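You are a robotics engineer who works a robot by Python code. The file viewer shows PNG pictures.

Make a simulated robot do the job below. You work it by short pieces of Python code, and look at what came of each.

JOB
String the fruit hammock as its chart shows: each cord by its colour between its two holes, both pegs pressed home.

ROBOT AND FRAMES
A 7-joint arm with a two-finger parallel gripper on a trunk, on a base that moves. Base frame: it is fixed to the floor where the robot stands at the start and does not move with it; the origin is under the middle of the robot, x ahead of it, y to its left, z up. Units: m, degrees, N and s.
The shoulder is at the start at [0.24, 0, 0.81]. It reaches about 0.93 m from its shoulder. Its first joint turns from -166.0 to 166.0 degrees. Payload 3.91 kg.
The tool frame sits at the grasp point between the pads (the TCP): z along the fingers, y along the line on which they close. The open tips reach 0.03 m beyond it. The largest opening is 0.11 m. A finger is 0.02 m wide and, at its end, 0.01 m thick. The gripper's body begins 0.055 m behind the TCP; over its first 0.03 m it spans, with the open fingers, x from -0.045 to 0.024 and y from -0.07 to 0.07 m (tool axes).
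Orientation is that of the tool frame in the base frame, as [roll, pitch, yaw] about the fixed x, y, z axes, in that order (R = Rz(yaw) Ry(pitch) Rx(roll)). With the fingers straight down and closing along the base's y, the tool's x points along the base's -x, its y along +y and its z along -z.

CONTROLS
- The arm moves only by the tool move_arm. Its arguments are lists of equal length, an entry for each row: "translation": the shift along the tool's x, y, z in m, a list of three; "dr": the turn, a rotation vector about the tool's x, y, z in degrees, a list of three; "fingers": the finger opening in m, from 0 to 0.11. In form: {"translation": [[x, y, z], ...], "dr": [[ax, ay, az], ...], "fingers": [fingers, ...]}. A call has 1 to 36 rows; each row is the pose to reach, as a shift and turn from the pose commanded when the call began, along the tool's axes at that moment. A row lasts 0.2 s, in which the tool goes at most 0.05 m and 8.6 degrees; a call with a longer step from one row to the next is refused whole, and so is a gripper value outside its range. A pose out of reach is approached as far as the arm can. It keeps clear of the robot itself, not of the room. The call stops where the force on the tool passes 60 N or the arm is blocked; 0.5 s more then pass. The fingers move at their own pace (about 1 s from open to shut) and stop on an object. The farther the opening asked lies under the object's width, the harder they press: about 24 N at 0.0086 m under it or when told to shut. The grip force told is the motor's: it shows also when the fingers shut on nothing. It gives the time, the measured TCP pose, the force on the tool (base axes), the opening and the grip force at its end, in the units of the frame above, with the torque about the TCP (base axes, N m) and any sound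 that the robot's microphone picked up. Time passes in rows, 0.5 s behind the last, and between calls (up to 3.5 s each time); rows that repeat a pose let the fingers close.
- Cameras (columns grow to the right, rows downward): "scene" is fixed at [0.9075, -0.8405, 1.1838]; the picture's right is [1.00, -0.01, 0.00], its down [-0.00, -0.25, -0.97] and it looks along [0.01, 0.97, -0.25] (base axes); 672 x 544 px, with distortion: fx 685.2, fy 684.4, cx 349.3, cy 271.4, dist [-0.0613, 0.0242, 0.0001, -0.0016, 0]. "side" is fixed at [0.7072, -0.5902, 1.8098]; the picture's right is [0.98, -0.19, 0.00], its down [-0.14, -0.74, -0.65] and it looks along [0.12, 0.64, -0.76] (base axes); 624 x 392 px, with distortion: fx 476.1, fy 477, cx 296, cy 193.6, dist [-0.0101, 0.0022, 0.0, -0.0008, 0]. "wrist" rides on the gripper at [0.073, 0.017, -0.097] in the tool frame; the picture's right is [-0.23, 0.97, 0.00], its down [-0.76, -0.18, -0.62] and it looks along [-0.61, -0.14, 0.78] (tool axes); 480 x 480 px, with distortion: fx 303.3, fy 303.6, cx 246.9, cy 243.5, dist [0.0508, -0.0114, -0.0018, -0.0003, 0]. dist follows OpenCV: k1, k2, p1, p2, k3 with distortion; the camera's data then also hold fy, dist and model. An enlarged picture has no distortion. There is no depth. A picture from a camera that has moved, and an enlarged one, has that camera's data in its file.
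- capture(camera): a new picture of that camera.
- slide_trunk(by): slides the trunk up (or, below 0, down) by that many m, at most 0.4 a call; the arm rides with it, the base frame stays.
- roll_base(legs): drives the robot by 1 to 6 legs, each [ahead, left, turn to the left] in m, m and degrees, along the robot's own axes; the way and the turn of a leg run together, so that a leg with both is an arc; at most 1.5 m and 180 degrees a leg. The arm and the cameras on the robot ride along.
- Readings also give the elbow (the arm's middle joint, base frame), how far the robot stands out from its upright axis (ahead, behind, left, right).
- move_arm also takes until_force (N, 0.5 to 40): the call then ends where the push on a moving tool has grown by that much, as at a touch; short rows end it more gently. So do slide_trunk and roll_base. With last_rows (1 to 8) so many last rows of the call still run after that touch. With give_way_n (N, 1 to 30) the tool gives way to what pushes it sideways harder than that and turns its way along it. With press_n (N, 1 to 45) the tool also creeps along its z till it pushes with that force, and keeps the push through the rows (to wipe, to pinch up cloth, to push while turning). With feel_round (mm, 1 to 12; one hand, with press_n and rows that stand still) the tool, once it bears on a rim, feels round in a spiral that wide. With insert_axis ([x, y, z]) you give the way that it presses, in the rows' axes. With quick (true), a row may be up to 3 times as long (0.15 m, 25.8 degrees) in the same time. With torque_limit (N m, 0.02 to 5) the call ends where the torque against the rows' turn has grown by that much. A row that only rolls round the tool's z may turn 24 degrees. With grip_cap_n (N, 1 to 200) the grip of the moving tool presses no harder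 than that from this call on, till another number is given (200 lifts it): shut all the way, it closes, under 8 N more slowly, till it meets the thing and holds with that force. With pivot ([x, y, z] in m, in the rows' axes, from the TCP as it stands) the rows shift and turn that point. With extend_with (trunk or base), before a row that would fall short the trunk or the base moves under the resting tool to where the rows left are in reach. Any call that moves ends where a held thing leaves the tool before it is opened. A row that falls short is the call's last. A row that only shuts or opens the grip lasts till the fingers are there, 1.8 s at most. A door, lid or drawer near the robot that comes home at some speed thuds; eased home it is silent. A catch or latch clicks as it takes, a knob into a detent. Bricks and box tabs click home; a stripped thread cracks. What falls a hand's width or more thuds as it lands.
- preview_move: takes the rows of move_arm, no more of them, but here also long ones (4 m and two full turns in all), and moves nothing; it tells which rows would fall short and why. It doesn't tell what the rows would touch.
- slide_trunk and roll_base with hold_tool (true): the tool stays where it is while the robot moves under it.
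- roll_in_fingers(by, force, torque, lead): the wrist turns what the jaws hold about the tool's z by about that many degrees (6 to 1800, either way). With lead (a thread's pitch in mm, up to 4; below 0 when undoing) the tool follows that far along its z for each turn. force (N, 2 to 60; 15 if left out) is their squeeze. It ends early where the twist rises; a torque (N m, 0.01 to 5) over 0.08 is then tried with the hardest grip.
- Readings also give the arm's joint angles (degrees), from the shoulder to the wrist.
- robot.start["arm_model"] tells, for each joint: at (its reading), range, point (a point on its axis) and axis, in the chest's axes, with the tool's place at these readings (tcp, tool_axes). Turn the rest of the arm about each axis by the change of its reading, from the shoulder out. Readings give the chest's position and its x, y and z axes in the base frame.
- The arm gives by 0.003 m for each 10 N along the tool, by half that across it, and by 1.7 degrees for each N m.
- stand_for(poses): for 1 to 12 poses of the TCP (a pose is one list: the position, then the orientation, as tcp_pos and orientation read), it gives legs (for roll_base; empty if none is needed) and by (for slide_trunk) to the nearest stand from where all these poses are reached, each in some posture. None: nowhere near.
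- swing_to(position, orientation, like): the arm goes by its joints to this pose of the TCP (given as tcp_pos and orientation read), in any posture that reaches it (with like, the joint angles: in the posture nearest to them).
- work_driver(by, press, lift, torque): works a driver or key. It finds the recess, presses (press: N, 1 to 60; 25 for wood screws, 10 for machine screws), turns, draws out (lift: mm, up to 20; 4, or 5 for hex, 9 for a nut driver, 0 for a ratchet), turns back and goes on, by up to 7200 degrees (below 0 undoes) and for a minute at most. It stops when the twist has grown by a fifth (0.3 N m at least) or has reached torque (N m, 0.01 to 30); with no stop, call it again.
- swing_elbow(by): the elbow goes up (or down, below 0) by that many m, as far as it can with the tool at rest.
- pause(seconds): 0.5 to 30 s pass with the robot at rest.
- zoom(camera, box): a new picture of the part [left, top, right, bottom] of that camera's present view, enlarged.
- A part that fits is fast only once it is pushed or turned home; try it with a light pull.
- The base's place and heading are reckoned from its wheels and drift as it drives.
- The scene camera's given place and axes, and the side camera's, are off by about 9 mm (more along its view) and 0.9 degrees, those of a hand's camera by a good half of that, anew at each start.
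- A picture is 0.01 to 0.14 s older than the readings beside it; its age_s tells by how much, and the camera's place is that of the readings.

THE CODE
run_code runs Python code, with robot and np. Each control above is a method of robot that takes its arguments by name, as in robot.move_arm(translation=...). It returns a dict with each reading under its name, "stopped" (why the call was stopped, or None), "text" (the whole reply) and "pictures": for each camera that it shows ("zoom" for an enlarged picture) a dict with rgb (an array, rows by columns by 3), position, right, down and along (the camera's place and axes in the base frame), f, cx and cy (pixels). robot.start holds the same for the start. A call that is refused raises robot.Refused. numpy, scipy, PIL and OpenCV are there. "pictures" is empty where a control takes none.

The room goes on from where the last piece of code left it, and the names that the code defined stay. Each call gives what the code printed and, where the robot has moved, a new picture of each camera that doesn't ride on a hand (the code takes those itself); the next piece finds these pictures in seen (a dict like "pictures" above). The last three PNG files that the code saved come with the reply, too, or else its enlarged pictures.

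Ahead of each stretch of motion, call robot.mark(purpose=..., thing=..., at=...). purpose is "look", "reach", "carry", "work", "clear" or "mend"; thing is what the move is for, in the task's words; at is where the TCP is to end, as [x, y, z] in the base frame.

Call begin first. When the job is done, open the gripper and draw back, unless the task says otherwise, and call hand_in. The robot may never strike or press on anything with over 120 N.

Request:
begin()

```text
The code runs in /workdir/runs/start0.
time_s: 0.0
tcp_pos: [0.4988, 0.1976, 0.968]
orientation: [179.8, 0.0, 180.0]
contact_force: [-0.2, 0.0, 0.4]
wrist_torque: [0.01, -0.02, 0.0]
opening: 0.11
grasp_force: 0.0
joint angles: [27.2, 117.7, -48.9, 106.5, -47.6, 115.2, -80.3]
elbow: [0.5269, -0.1169, 0.9971]
trunk travel left (down, up): [-0.325, 0.357]
robot x, y, heading: [-0.0017, 0.0017, -0.1]
stands out: [0.597, 0.34, 0.34, 0.34]
chest position: [0.14, 0.0007, 0.8103]
chest axes: [[1.0, 0.0, 0.0], [0.0, 1.0, 0.0], [0.0, 0.0, 1.0]]
at 0 s; pictures: scene, side
```

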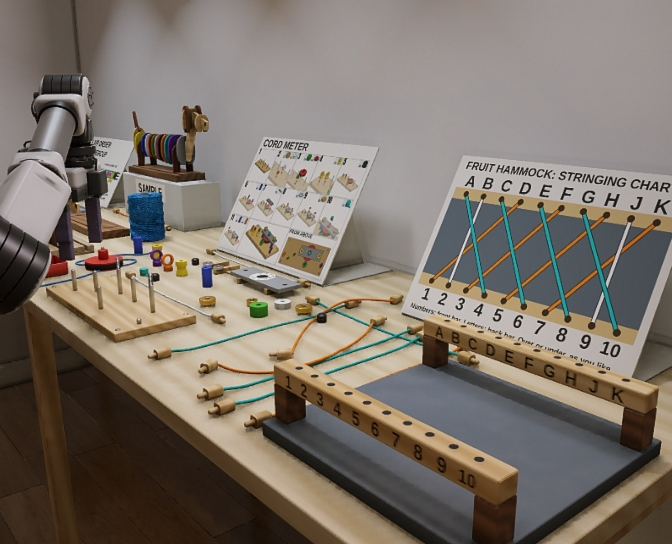

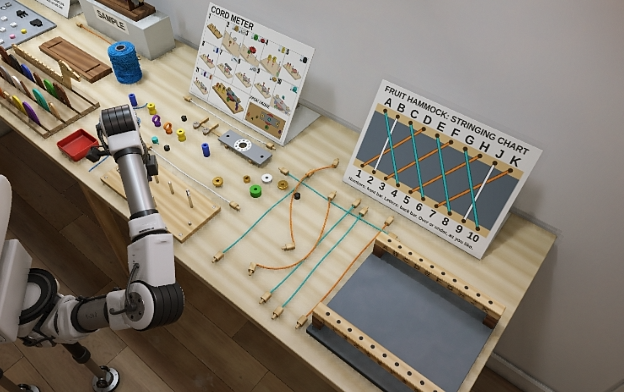

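```python
from PIL import Image
import os
print(robot.start.keys())
print({k:v for k,v in robot.start.items() if k not in('pictures','text')})
def save(p,name):
    Image.fromarray(np.asarray(p['rgb'])).save(name)
r=robot.zoom(camera='scene',box=[400,140,672,390]); save(r['pictures']['zoom'],'z1.png')
print({k:v for k,v in r['pictures']['zoom'].items() if k!='rgb'}, r['pictures']['zoom']['rgb'].shape)
r=robot.zoom(camera='side',box=[335,70,555,270]); save(r['pictures']['zoom'],'z2.png')
r=robot.zoom(camera='side',box=[190,140,410,340]); save(r['pictures']['zoom'],'z3.png')
print(r['text'])
```

```text
dict_keys(['stopped', 'text', 'time_s', 'tcp_pos', 'orientation', 'contact_force', 'wrist_torque', 'opening', 'grasp_force', 'joint angles', 'elbow', 'trunk travel left (down, up)', 'robot x, y, heading', 'stands out', 'chest position', 'chest axes', 'pictures', 'arm_model'])
{'stopped': None, 'time_s': 0.0, 'tcp_pos': [0.4988, 0.1976, 0.968], 'orientation': [179.8, 0.0, 180.0], 'contact_force': [-0.2, 0.0, 0.4], 'wrist_torque': [0.01, -0.02, 0.0], 'opening': 0.11, 'grasp_force': 0.0, 'joint angles': [27.2, 117.7, -48.9, 106.5, -47.6, 115.2, -80.3], 'elbow': [0.5269, -0.1169, 0.9971], 'trunk travel left (down, up)': [-0.325, 0.357], 'robot x, y, heading': [-0.0017, 0.0017, -0.1], 'stands out': [0.597, 0.34, 0.34, 0.34], 'chest position': [0.14, 0.0007, 0.8103], 'chest axes': [[1.0, 0.0, 0.0], [0.0, 1.0, 0.0], [0.0, 0.0, 1.0]], 'arm_model': {'at': [27.23, 117.67, -48.9, 106.47, -47.6, 115.16, -80.28], 'range': [[-164.0, 164.0], [-66.0, 124.0], [-147.0, 147.0], [2.0, 147.0], [-164.0, 164.0], [-115.0, 115.0], [-172.0, 172.0]], 'point': [[0.1, 0.0, 0.1], [0.1, 0.0, 0.0], [0.185, -0.0438, 0.0502], [0.3861, -0.1173, 0.1877], [0.3958, -0.0203, 0.2584], [0.3584, 0.198, 0.3629], [0.3584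, 0.1981, 0.2929]], 'axis': [[0.0, 0.0, -1.0], [-0.4576, -0.8891, 0.0], [0.7874, -0.4053, 0.4644], [-0.612, -0.4244, 0.6673], [-0.1529, 0.8914, 0.4267], [-0.9857, -0.1687, -0.0008], [0.0005, 0.0018, -1.0]], 'slides': [False, False, False, False, False, False, False], 'tcp': [0.3585, 0.1983, 0.1579], 'tool_axes': [[-1.0, 0.0001, -0.0005], [0.0001, 1.0, 0.0018], [0.0005, 0.0018, -1.0]]}}
{'position': array([ 0.9075, -0.8405,  1.1838]), 'right': array([ 1.    , -0.0064,  0.    ]), 'down': array([-0.0016, -0.2513, -0.9679]), 'along': array([ 0.0062,  0.9679, -0.2513]), 'f': 1465.8, 'cx': -69.5, 'cy': 285.9, 'age_s': 0.104} (544, 672, 3)
1.94 times; it has an f, cx and cy of its own
at 0 s; pictures: z1.png, z2.png, z3.png
```

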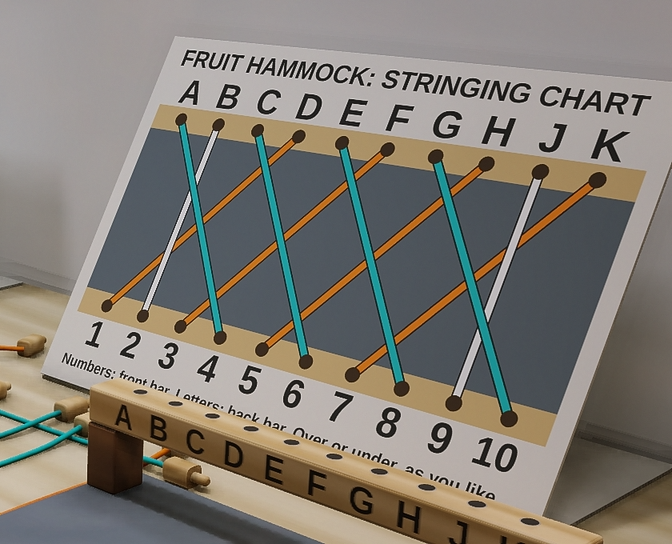

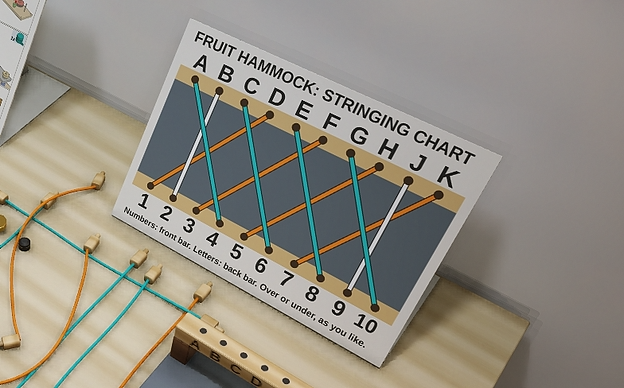

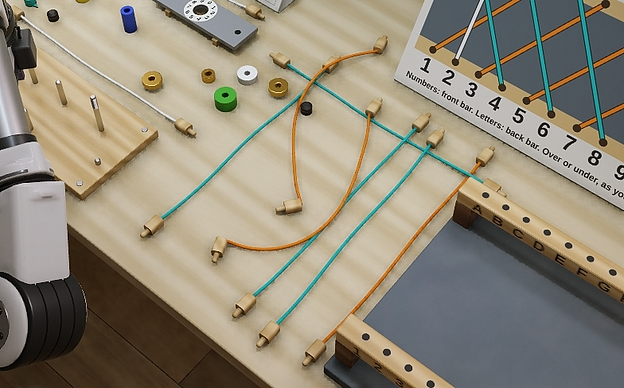

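```python
r=robot.zoom(camera='side',box=[100,80,300,240]); save(r['pictures']['zoom'],'z1.png')
r=robot.zoom(camera='side',box=[0,0,200,170]); save(r['pictures']['zoom'],'z2.png')
r=robot.zoom(camera='scene',box=[20,180,280,380]); save(r['pictures']['zoom'],'z3.png')
```

```text
at 0 s; pictures: z1.png, z2.png, z3.png
```

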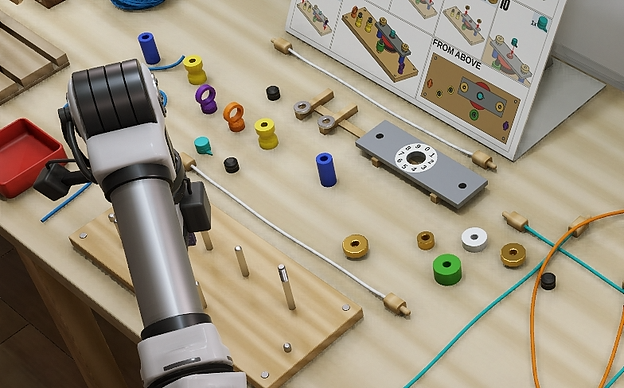

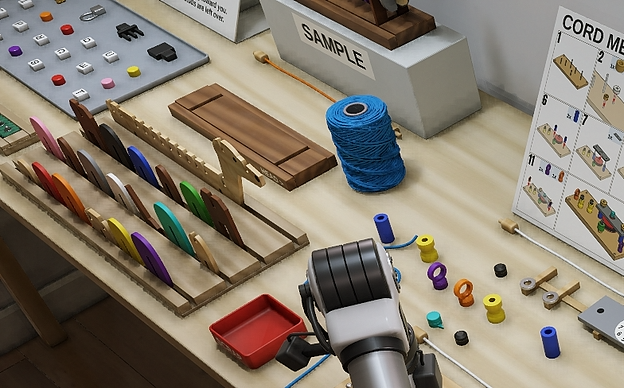

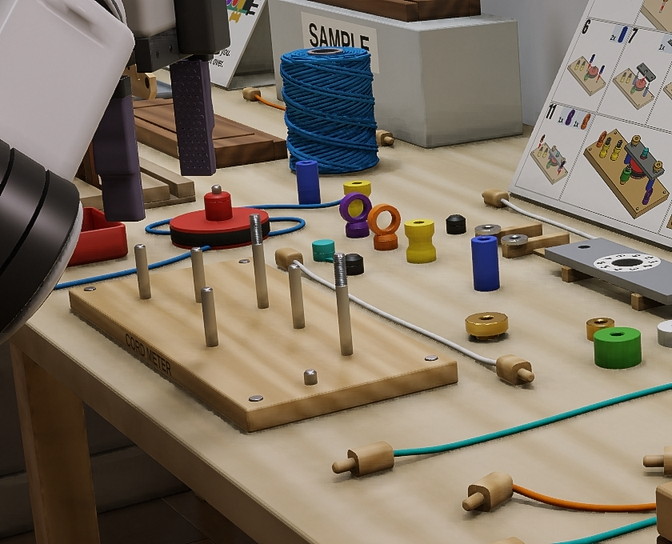

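```python
r=robot.zoom(camera='scene',box=[140,270,340,440]); save(r['pictures']['zoom'],'z1.png')
r=robot.zoom(camera='scene',box=[290,270,490,400]); save(r['pictures']['zoom'],'z2.png')
r=robot.capture(camera='wrist'); save(r['pictures']['wrist'],'z3.png')
print({k:v for k,v in r['pictures']['wrist'].items() if k!='rgb'})
```

```text
{'position': array([0.4258, 0.2162, 1.0646]), 'right': array([0.2283, 0.9736, 0.0027]), 'down': array([ 0.7612, -0.1802,  0.623 ]), 'along': array([ 0.6071, -0.1401, -0.7822]), 'f': 303.3, 'cx': 246.9, 'cy': 243.5, 'fy': 303.6, 'dist': array([ 0.0508, -0.0114, -0.0018, -0.0003,  0.    ]), 'model': 'radial', 'age_s': 0.113}
at 0 s; pictures: z1.png, z2.png, z3.png
```

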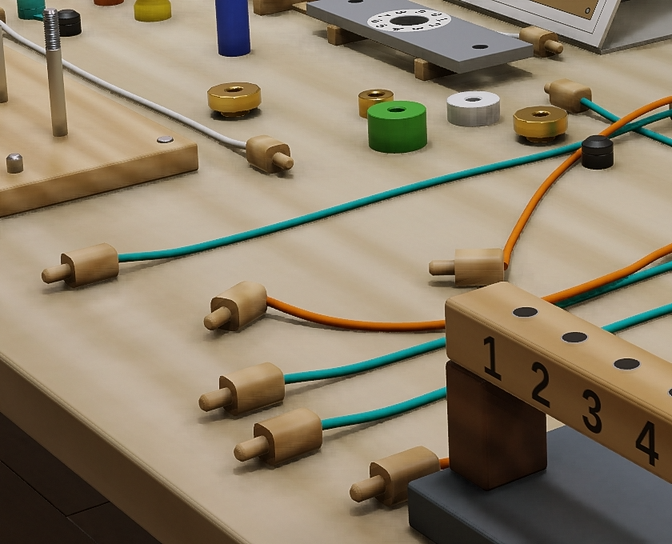

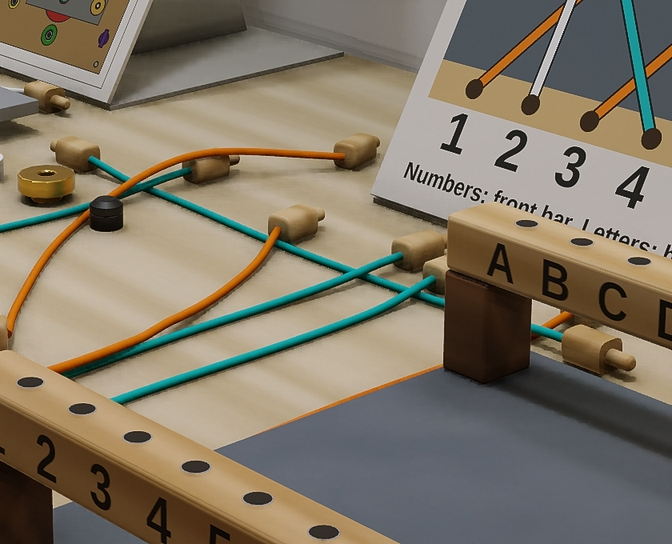

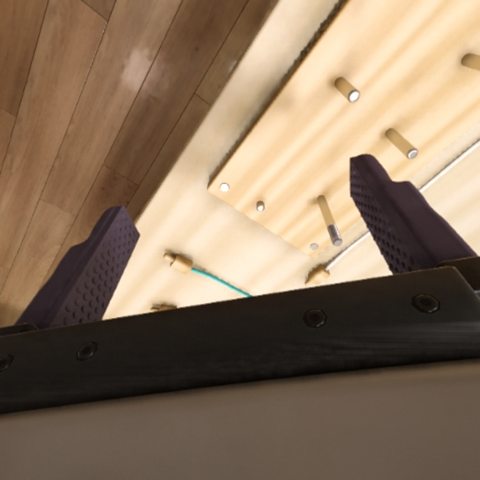

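```python
r=robot.zoom(camera='scene',box=[185,350,275,435]); save(r['pictures']['zoom'],'z1.png')
r=robot.zoom(camera='side',box=[235,225,325,335]); save(r['pictures']['zoom'],'z2.png')
r=robot.zoom(camera='side',box=[270,150,410,250]); save(r['pictures']['zoom'],'z3.png')
```

```text
at 0 s; pictures: z1.png, z2.png, z3.png
```

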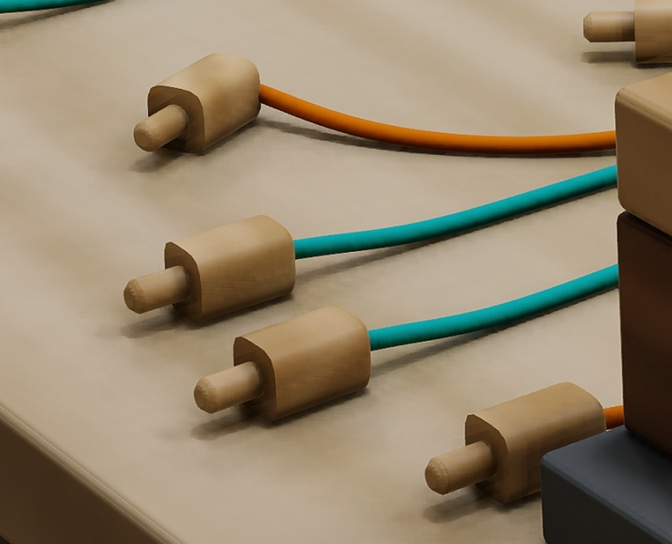

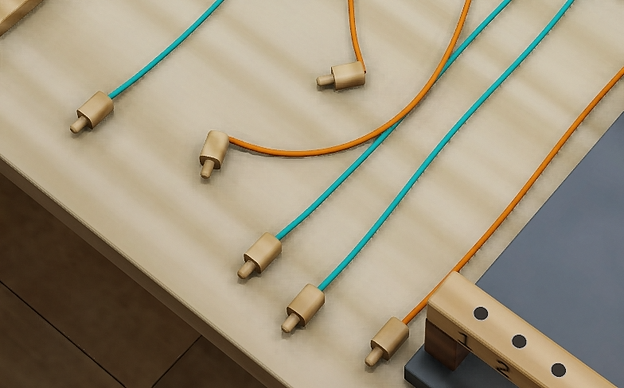

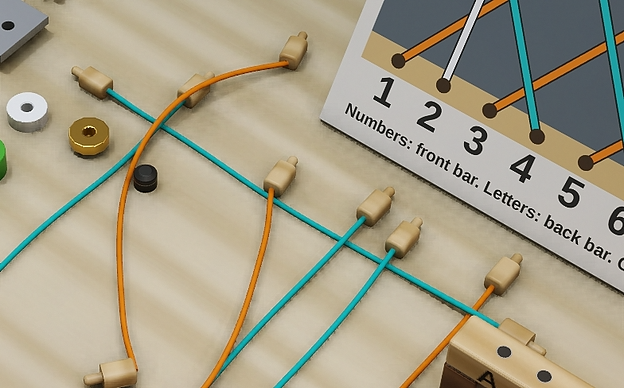

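```python
import cv2, pickle
from scipy.spatial.transform import Rotation as Rot
from scipy.optimize import least_squares
Z={}
def zoom(cam,box,name=None):
    r=robot.zoom(camera=cam,box=list(box)); p=dict(r['pictures']['zoom']); p['cam']=cam
    if name: save(p,name+'.png'); Z[name]=p
    return p
a=zoom('scene',[265,340,535,530],'sf')
b=zoom('scene',[410,300,672,460],'sb')
c=zoom('side',[295,220,525,392],'df')
for p in (a,b,c): print(p['f'],p['cx'],p['cy'],p['rgb'].shape)
```

```text
1685.0 208.6 -135.2 (544, 672, 3)
1716.6 -152.3 -4.9 (544, 672, 3)
1071.1 54.1 -59.3 (388, 624, 3)
at 0 s; pictures: sf.png, sb.png, df.png
```

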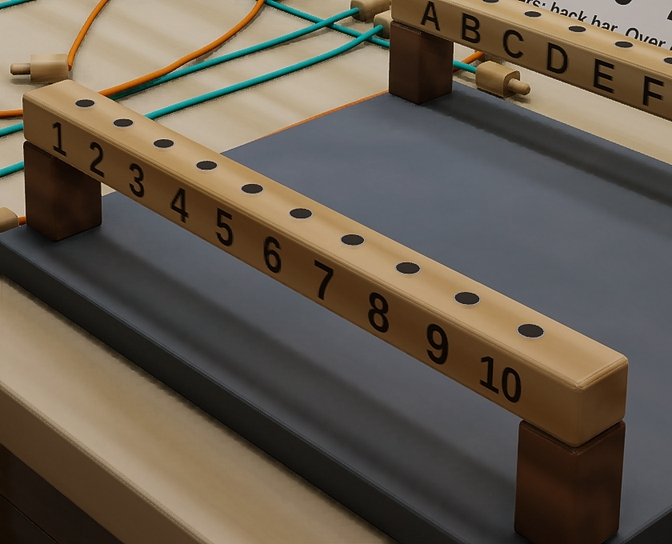

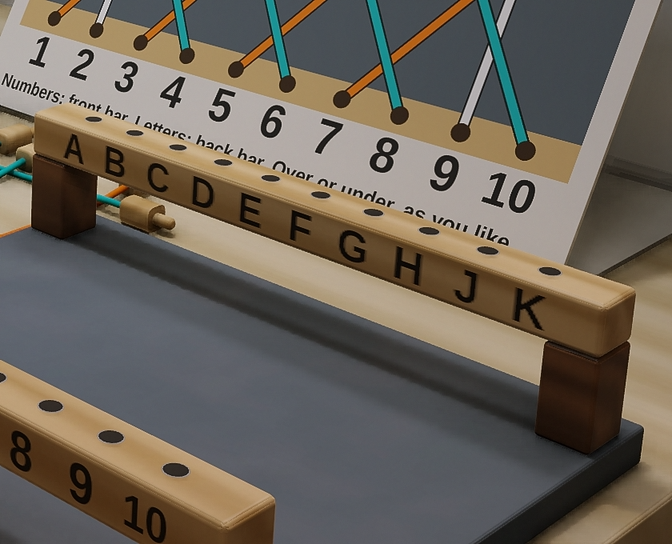

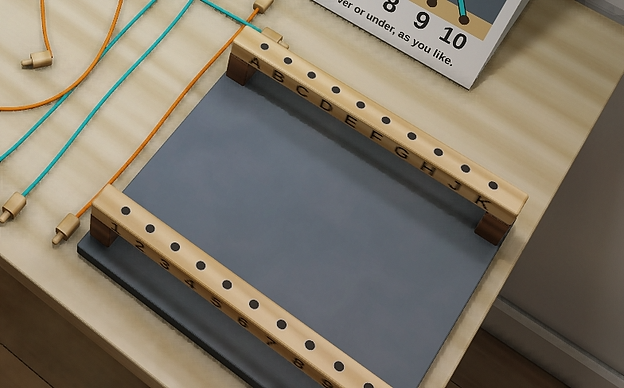

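```python
def ray(p,u,v):
    x=(u-p['cx'])/p['f']; y=(v-p['cy'])/p.get('fy',p['f'])
    if 'dist' in p and p['dist'] is not None:
        K=np.array([[p['f'],0,p['cx']],[0,p.get('fy',p['f']),p['cy']],[0,0,1]])
        x,y=cv2.undistortPoints(np.array([[[u,v]]],float),K,np.array(p['dist'],float))[0,0]
    d=x*np.array(p['right'])+y*np.array(p['down'])+np.array(p['along'])
    return np.array(p['position'],float),d/np.linalg.norm(d)
def tri(rays):
    A=np.zeros((3,3));b=np.zeros(3)
    for o,d in rays:
        M=np.eye(3)-np.outer(d,d);A+=M;b+=M@o
    X=np.linalg.solve(A,b)
    return X,[np.linalg.norm(np.cross(X-o,d)) for o,d in rays]
def blob(p,u,v,r=14):
    g=np.asarray(p['rgb']).astype(float)[...,0]
    u0=int(round(u));v0=int(round(v))
    x0=max(u0-r,0);y0=max(v0-r,0)
    w=g[y0:v0+r+1,x0:u0+r+1]
    c=g[v0-1:v0+2,u0-1:u0+2].mean()
    hi=np.percentile(w,75)
    m=(w<(c+hi)/2).astype(np.uint8)
    n,l,s,cen=cv2.connectedComponentsWithStats(m,connectivity=4)
    k=l[v0-y0,u0-x0]
    return cen[k]+[x0,y0],s[k]
sf=[(85,103),(123,123),(163,143),(206,165),(252,188),(301,213),(352,239),(408,268),(467,298),(531,330)]
sb=[(93,119),(135,133),(178,147),(224,162),(271,178),(321,195),(373,212),(429,231),(488,250),(549,271)]
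df=[(126,211),(150,228),(175,246),(201,265),(227,284),(254,304),(282,324),(310,345),(338,366),(368,386)]
db=[(264,46),(288,61),(312,75),(336,90),(361,105),(386,120),(412,136),(438,152),(465,168),(493,185)]
corr=[]
for ls,ps,ld in ((sf,Z['sf'],df),(sb,Z['sb'],db)):
    for i in range(10):
        c1,s1=blob(ps,*ls[i],r=18);c2,s2=blob(Z['df'],*ld[i],r=8)
        r1=ray(ps,*c1);r2=ray(Z['df'],*c2)
        X,e=tri([r1,r2]); print(i,c1.round(1),s1[2:4],c2.round(1),s2[2:4],X.round(4),np.round(e,4))
        corr.append((r1[1],r2[1]))
```

```text
0 [ 84.6 102.9] [20  8] [125.1 210.4] [9 8] [ 0.8583 -0.1549  0.8988] [0.0005 0.0005]
1 [122.8 122.4] [20  8] [149.8 228.1] [10  9] [ 0.876  -0.1764  0.8988] [0.0007 0.0007]
2 [163.3 143. ] [21  9] [174.8 246.3] [10  9] [ 0.8937 -0.1977  0.8988] [0.0008 0.0008]
3 [206.2 165. ] [21  9] [200.2 265.1] [10  9] [ 0.9113 -0.2192  0.8988] [0.0008 0.0008]
4 [251.9 188.3] [22 10] [226.6 284.1] [10  9] [ 0.929  -0.2406  0.8989] [0.0009 0.0009]
5 [300.3 213.1] [22 11] [253.5 304. ] [10  9] [ 0.9465 -0.2622  0.8991] [0.001 0.001]
6 [352.  239.3] [23 12] [281.2 324. ] [10  9] [ 0.9642 -0.2836  0.8992] [0.0012 0.0012]
7 [407.4 267.6] [24 12] [309.5 344.6] [10 10] [ 0.9818 -0.305   0.8992] [0.0013 0.0013]
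8 [466.6 297.9] [25 13] [338.5 365.6] [10 10] [ 0.9994 -0.3263  0.8993] [0.0014 0.0014]
9 [530.1 330.3] [26 14] [368.  385.2] [10  5] [ 1.0175 -0.3458  0.8984] [0.0017 0.0017]
0 [ 93.3 118.9] [16  5] [264.2  46.2] [8 7] [ 1.0404 -0.005   0.9016] [0.0016 0.0016]
1 [134.3 132.5] [17  6] [287.4  60.2] [8 7] [ 1.058  -0.0261  0.9015] [0.0017 0.0017]
2 [177.5 146.9] [18  5] [311.2  74.8] [9 7] [ 1.0756 -0.0477  0.9015] [0.0018 0.0018]
3 [222.8 161.9] [18  7] [335.4  89.4] [8 7] [ 1.0933 -0.0687  0.9015] [0.0019 0.0019]
4 [270.3 177.8] [19  7] [360.1 104.4] [9 8] [ 1.1109 -0.09    0.9014] [0.002 0.002]
5 [320.3 194.6] [19  7] [385.5 119.9] [8 7] [ 1.1285 -0.1114  0.9014] [0.0021 0.0021]
6 [373. 212.] [19  7] [411.2 135.6] [9 8] [ 1.146  -0.1326  0.9013] [0.0022 0.0022]
7 [428.5 230.5] [20  8] [438.1 151.7] [9 8] [ 1.1638 -0.154   0.9015] [0.0025 0.0025]
8 [487.4 250.2] [22  9] [464.9 168.3] [9 8] [ 1.1813 -0.1754  0.9014] [0.0025 0.0025]
9 [549.4 270.7] [22  9] [492.7 184.9] [9 8] [ 1.199  -0.1964  0.9014] [0.0027 0.0027]
at 0 s; pictures: none, as the robot has not moved
```

```python
a=zoom('scene',[140,335,280,445],'p1s')
b=zoom('side',[200,235,320,335],'p1d')
c=zoom('scene',[295,280,435,350],'p2s')
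```

```text
at 0 s; pictures: p1s.png, p1d.png, p2s.png
```

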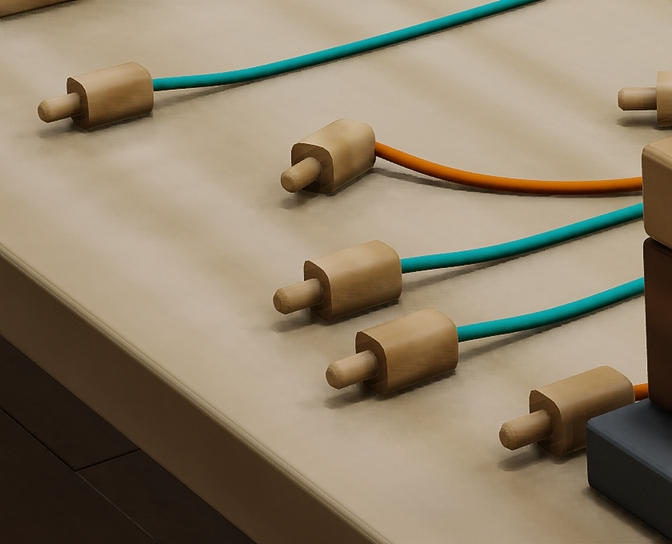

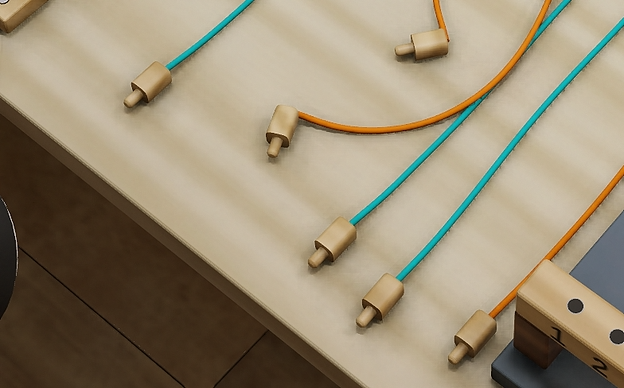

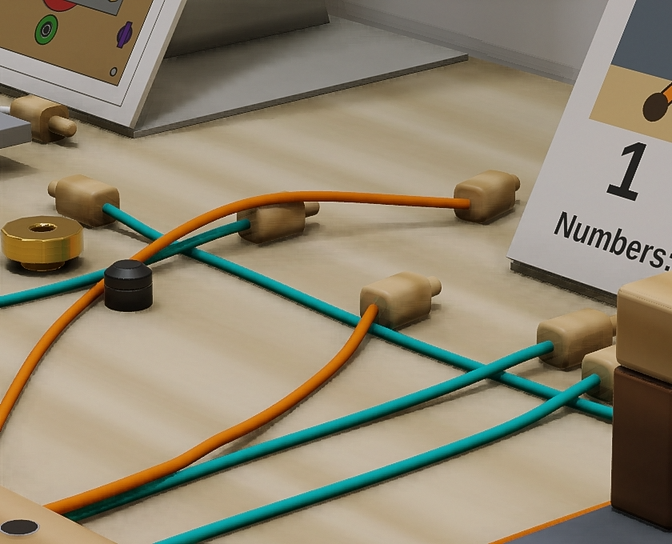

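```python
def T(n1,a,n2,b):
    X,e=tri([ray(Z[n1],*a),ray(Z[n2],*b)]); return X,e[0]
for nm,(t1,r1),(t2,r2) in [('T1f',((42,112),(152,84)),((127,104),(166,68))),
   ('O2f',((287,182),(375,148)),((272,155),(293,113))),
   ('T2f',((279,303),(400,265)),((311,264),(351,223))),
   ('T3f',((332,377),(456,333)),((360,324),(397,280))),
   ('O3f',((505,438),(632,392)),((452,361),(490,317)))]:
    A,e=T('p1s',t1,'p1d',t2);B,e2=T('p1s',r1,'p1d',r2)
    print(nm,A.round(4),B.round(4),round(e,4),round(e2,4),np.linalg.norm(A-B).round(4))
b=zoom('side',[270,152,410,245],'p2d')
c=zoom('side',[170,85,290,170],'p3d')
c=zoom('side',[60,0,160,70],'p4d')
```

```text
T1f [0.628  0.068  0.8232] [0.6548 0.0904 0.8232] 0.0001 0.0003 0.0349
O2f [0.7122 0.0138 0.8236] [0.7303 0.0432 0.8213] 0.0003 0.001 0.0346
T2f [ 0.7255 -0.0629  0.8222] [ 0.753  -0.041   0.8228] 0.0 0.0001 0.0351
T3f [ 0.7477 -0.1062  0.8226] [ 0.7739 -0.083   0.823 ] 0.0001 0.0006 0.0351
O3f [ 0.795  -0.1386  0.8227] [ 0.8222 -0.1165  0.8233] 0.0003 0.0003 0.0351
at 0 s; pictures: p2d.png, p3d.png, p4d.png
```

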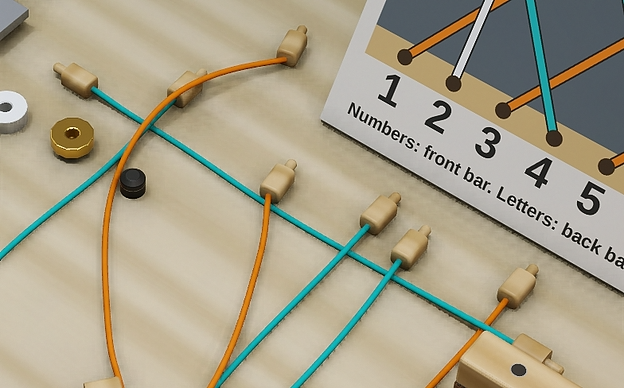

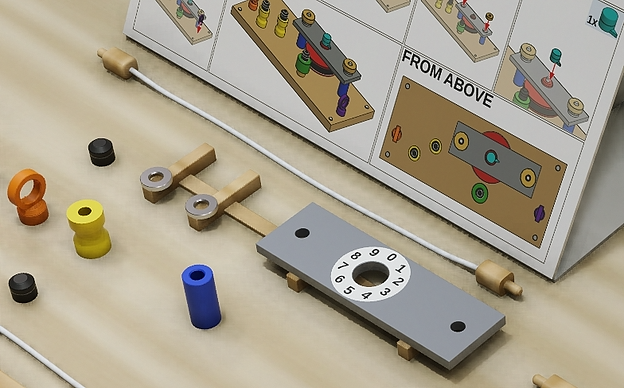

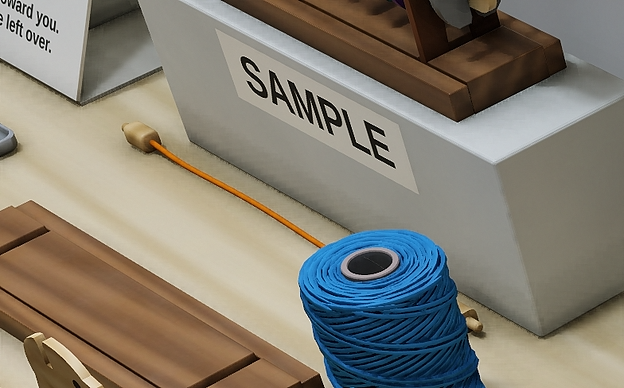

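```python
def proj(p,X):
    X=np.atleast_2d(np.asarray(X,float))-np.array(p['position'])
    z=X@np.array(p['along']);x=X@np.array(p['right'])/z;y=X@np.array(p['down'])/z
    if p.get('dist') is not None:
        k1,k2,p1,p2,k3=p['dist'];r2=x*x+y*y;f=1+k1*r2+k2*r2*r2+k3*r2**3
        x,y=x*f+2*p1*x*y+p2*(r2+2*x*x),y*f+p1*(r2+2*y*y)+2*p2*x*y
    return np.stack([p['cx']+p['f']*x,p['cy']+p.get('fy',p['f'])*y],-1)
ang=np.radians(39.5)
U=np.array([np.cos(ang),np.sin(ang),0]);V=np.array([-np.sin(ang),np.cos(ang),0]);ZZ=np.array([0,0,1.])
def uv(X): return np.array([np.dot(X,U),np.dot(X,V),X[2]])
def W(u,v,z): return u*U+v*V+z*ZZ
def ortho(ps,z,u0,u1,v0,v1,s=1000,grid=0.1):
    H=int((u1-u0)*s);Wd=int((v1-v0)*s)
    uu,vv=np.meshgrid(u1-np.arange(H)/s,v1-np.arange(Wd)/s,indexing='ij')
    X=uu[...,None]*U+vv[...,None]*V+z*ZZ
    out=np.zeros((H,Wd,3),np.uint8)
    for p in ps:
        q=proj(p,X.reshape(-1,3)).reshape(H,Wd,2).astype(np.float32)
        im=np.asarray(p['rgb']);h,w=im.shape[:2]
        o=cv2.remap(im,q[...,0],q[...,1],cv2.INTER_CUBIC)
        m=(q[...,0]>1)&(q[...,0]<w-2)&(q[...,1]>1)&(q[...,1]<h-2)
        out[m]=o[m]
    for u in np.arange(np.ceil(u0/grid)*grid,u1,grid):
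        y=int((u1-u)*s);cv2.line(out,(0,y),(12,y),(255,0,0),1);cv2.putText(out,'%.2f'%u,(14,y+4),0,0.4,(255,0,0),1)
        for v in np.arange(np.ceil(v0/grid)*grid,v1,grid):
            x=int((v1-v)*s);cv2.drawMarker(out,(x,y),(255,0,0),cv2.MARKER_CROSS,6,1)
    for v in np.arange(np.ceil(v0/grid)*grid,v1,grid):
        x=int((v1-v)*s);cv2.putText(out,'%.2f'%v,(x-14,12),0,0.4,(255,0,0),1)
    return out
def tiles(cam,x0,y0,x1,y1,w,h):
    ps=[]
    for x in np.arange(x0,x1-w*0.15,w*0.85):
        for y in np.arange(y0,y1-h*0.15,h*0.85):
            xx=min(x,x1-w);yy=min(y,y1-h)
            ps.append(zoom(cam,[int(xx),int(yy),int(xx+w),int(yy+h)]))
    return ps
side0=tiles('side',0,0,624,392,208,130)
print(len(side0))
o=ortho(side0,0.823,0.4,1.15,-1.05,0.75,s=900)
Image.fromarray(o).save('top.png')
```

```text
16
at 0 s; pictures: top.png
```

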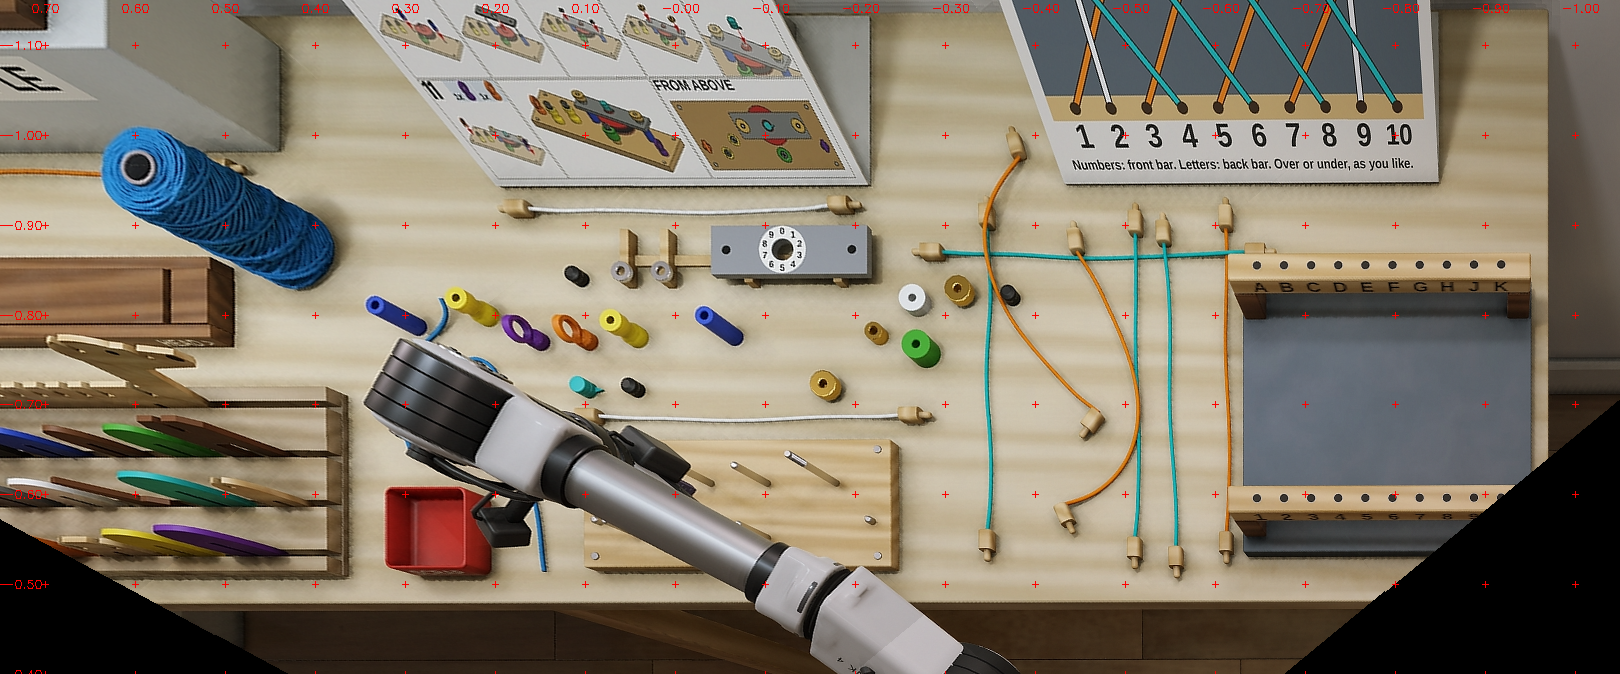

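```python
a=zoom('scene',[0,60,200,270],'g1')
b=zoom('scene',[30,160,140,265],'g2')
c=zoom('side',[60,95,200,215],'g3')
```

```text
at 0 s; pictures: g1.png, g2.png, g3.png
```

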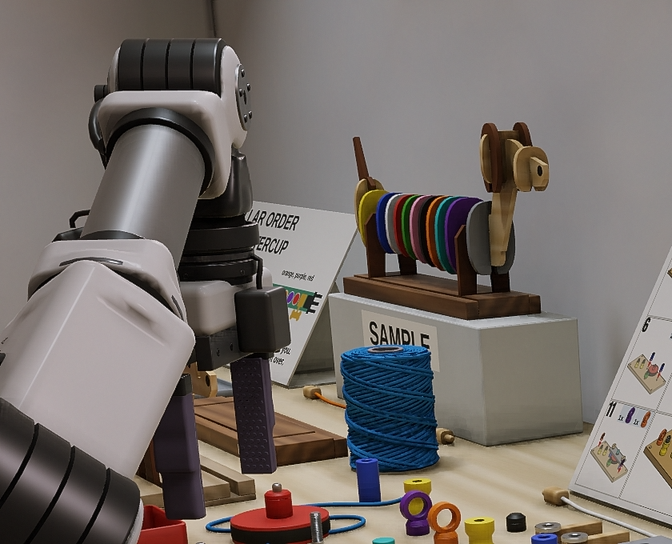

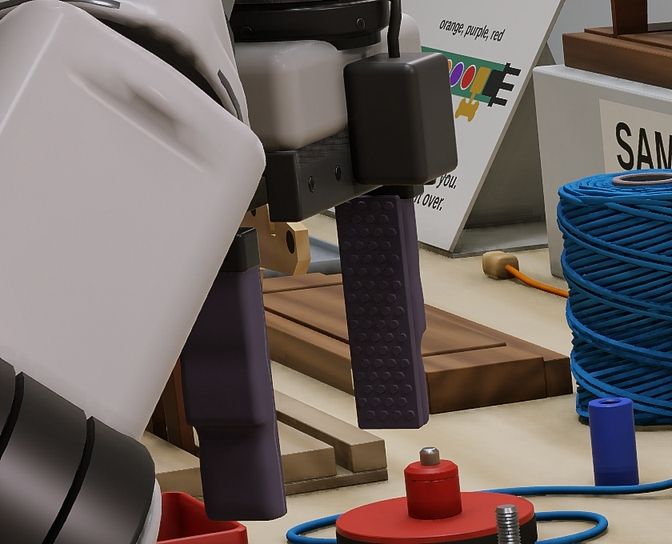

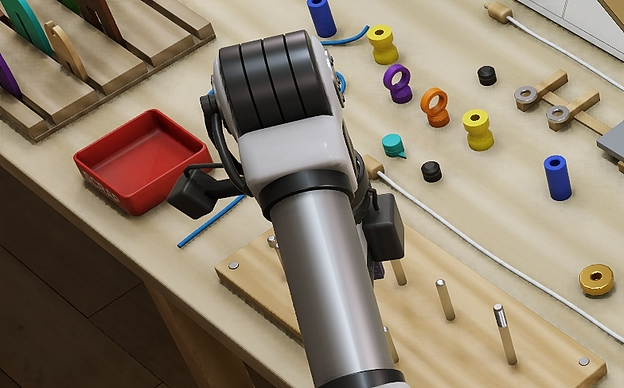

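```python
a=zoom('side',[345,195,410,245],'c1')
b=zoom('scene',[400,310,490,375],'c2')
c=zoom('side',[0,160,260,392],'c3')
```

```text
at 0 s; pictures: c1.png, c2.png, c3.png
```

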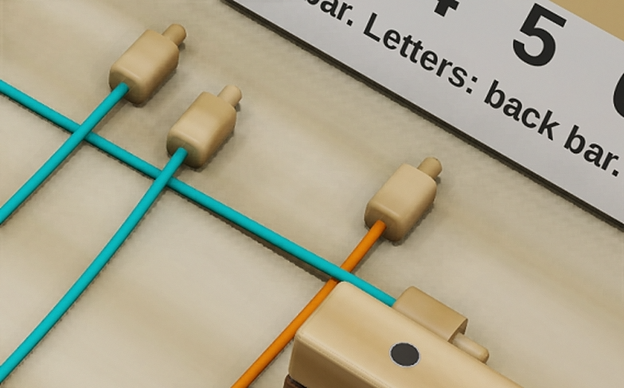

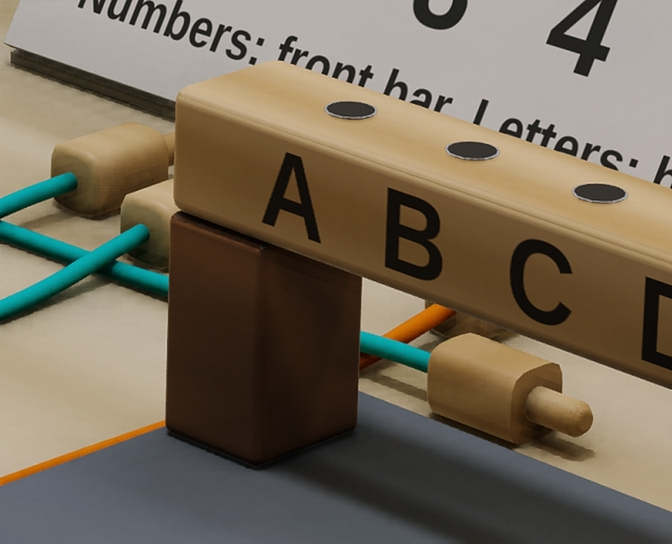

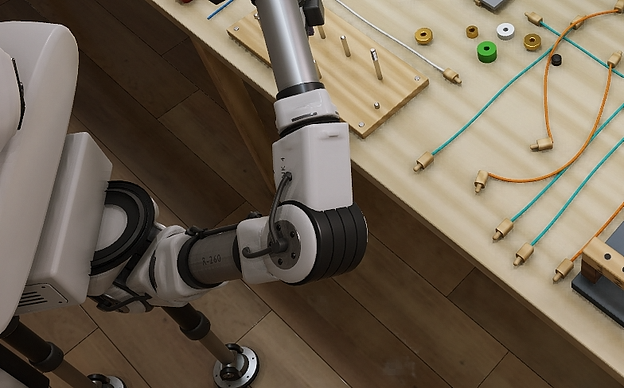

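```python
def pose(r): return np.array(r['tcp_pos'],float),Rot.from_euler('xyz',r['orientation'],degrees=True).as_matrix()
P0,R0=pose(robot.start)
def tool2w(q,P,R): return P+np.atleast_2d(q)@R.T
def boxedges(lo,hi):
    c=[np.array([[lo[0],hi[0]][i],[lo[1],hi[1]][j],[lo[2],hi[2]][k]]) for i in(0,1) for j in(0,1) for k in(0,1)]
    return [(c[a],c[b]) for a in range(8) for b in range(a+1,8) if bin(a^b).count('1')==1]
def draw(p,segs,col=(0,255,0),im=None,sc=1):
    if im is None:
        im=np.ascontiguousarray(np.asarray(p['rgb']).copy())
        if sc!=1: im=cv2.resize(im,None,fx=sc,fy=sc,interpolation=cv2.INTER_CUBIC)
    for a,b in segs:
        q=((proj(p,[a,b])+0.5)*sc-0.5)*16
        if np.abs(q).max()<1e6: cv2.line(im,tuple(q[0].round().astype(int).tolist()),tuple(q[1].round().astype(int).tolist()),col,1,cv2.LINE_AA,4)
    return im
segs=boxedges([-.01,.055,-.055],[.01,.065,.03])+boxedges([-.01,-.065,-.055],[.01,-.055,.03])+boxedges([-.045,-.07,-.085],[.024,.07,-.055])
ws=[(tool2w(a,P0,R0)[0],tool2w(b,P0,R0)[0]) for a,b in segs]
Image.fromarray(draw(Z['g2'],ws)).save('z1.png')
wp=robot.capture(camera='wrist')['pictures']['wrist']
Image.fromarray(draw(wp,ws[:24],sc=2)).save('z2.png')
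Image.fromarray(draw(Z['g3'],ws,sc=1.5)).save('z3.png')
def w2t(X,P,R): return (np.atleast_2d(X)-P)@R
X,e=T('g2',(398,58),'g3',(390,196));print(w2t(X,P0,R0),e)
X,e=T('g2',(405,190),'g3',(403,258));print(w2t(X,P0,R0),e)
```

```text
[[-0.03988861 -0.00155323 -0.1062098 ]] 0.006143780035702807
[[-0.04323285 -0.02393574 -0.06992016]] 0.0030855857682928417
at 0 s; pictures: z1.png, z2.png, z3.png
```

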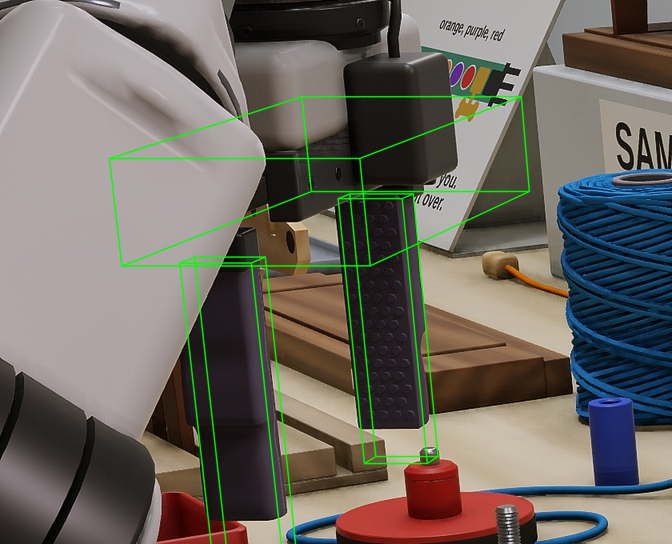

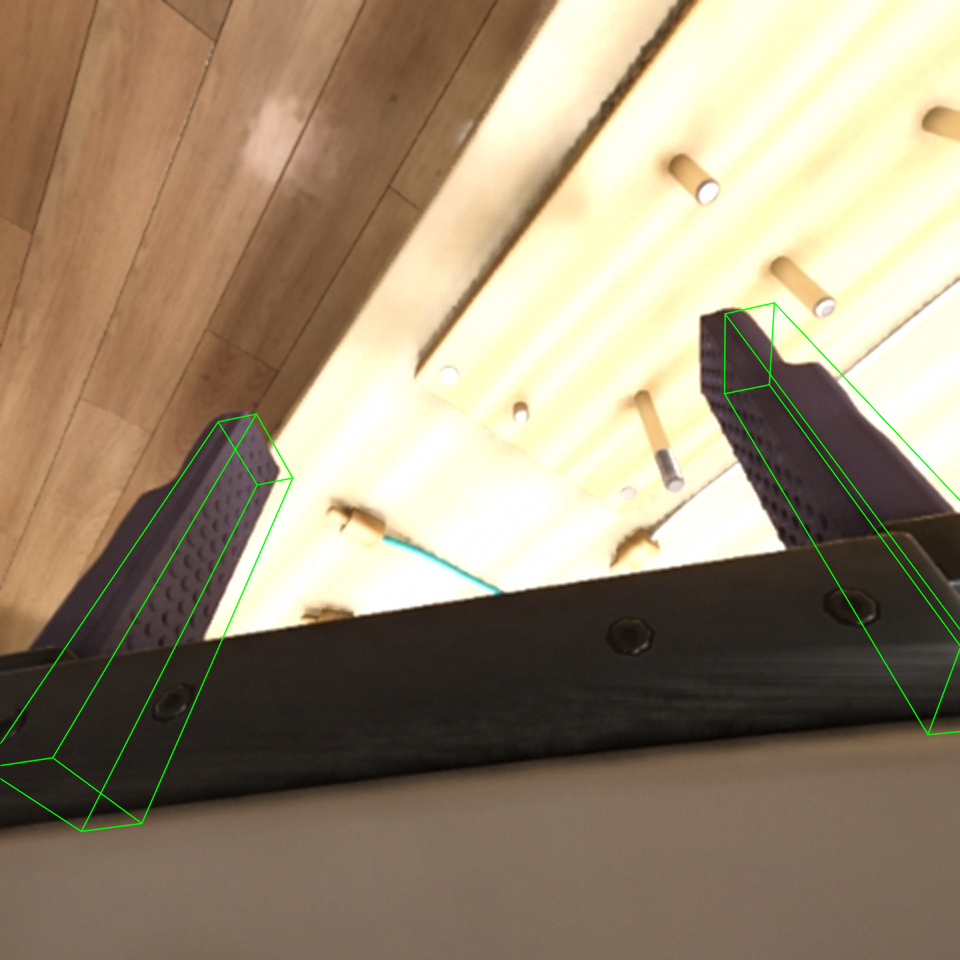

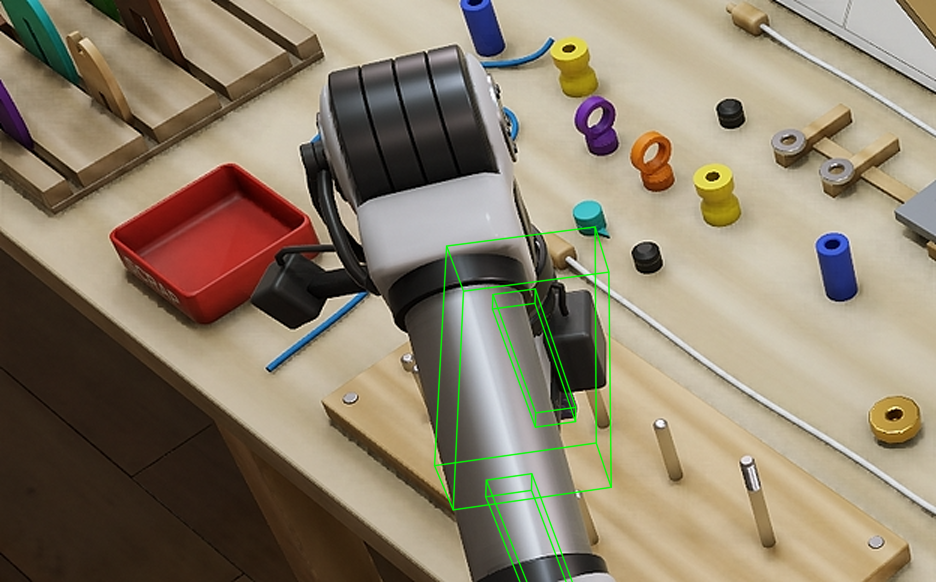

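```python
sideL=tiles('side',0,0,200,130,100,65)
o=ortho(sideL,0.823,0.65,1.2,0.2,1.15,s=1300)
Image.fromarray(o).save('top.png')
a=zoom('scene',[90,160,230,260],'o4s')
b=zoom('side',[55,0,175,90],'o4d')
```

```text
at 0 s; pictures: top.png, o4s.png, o4d.png
```

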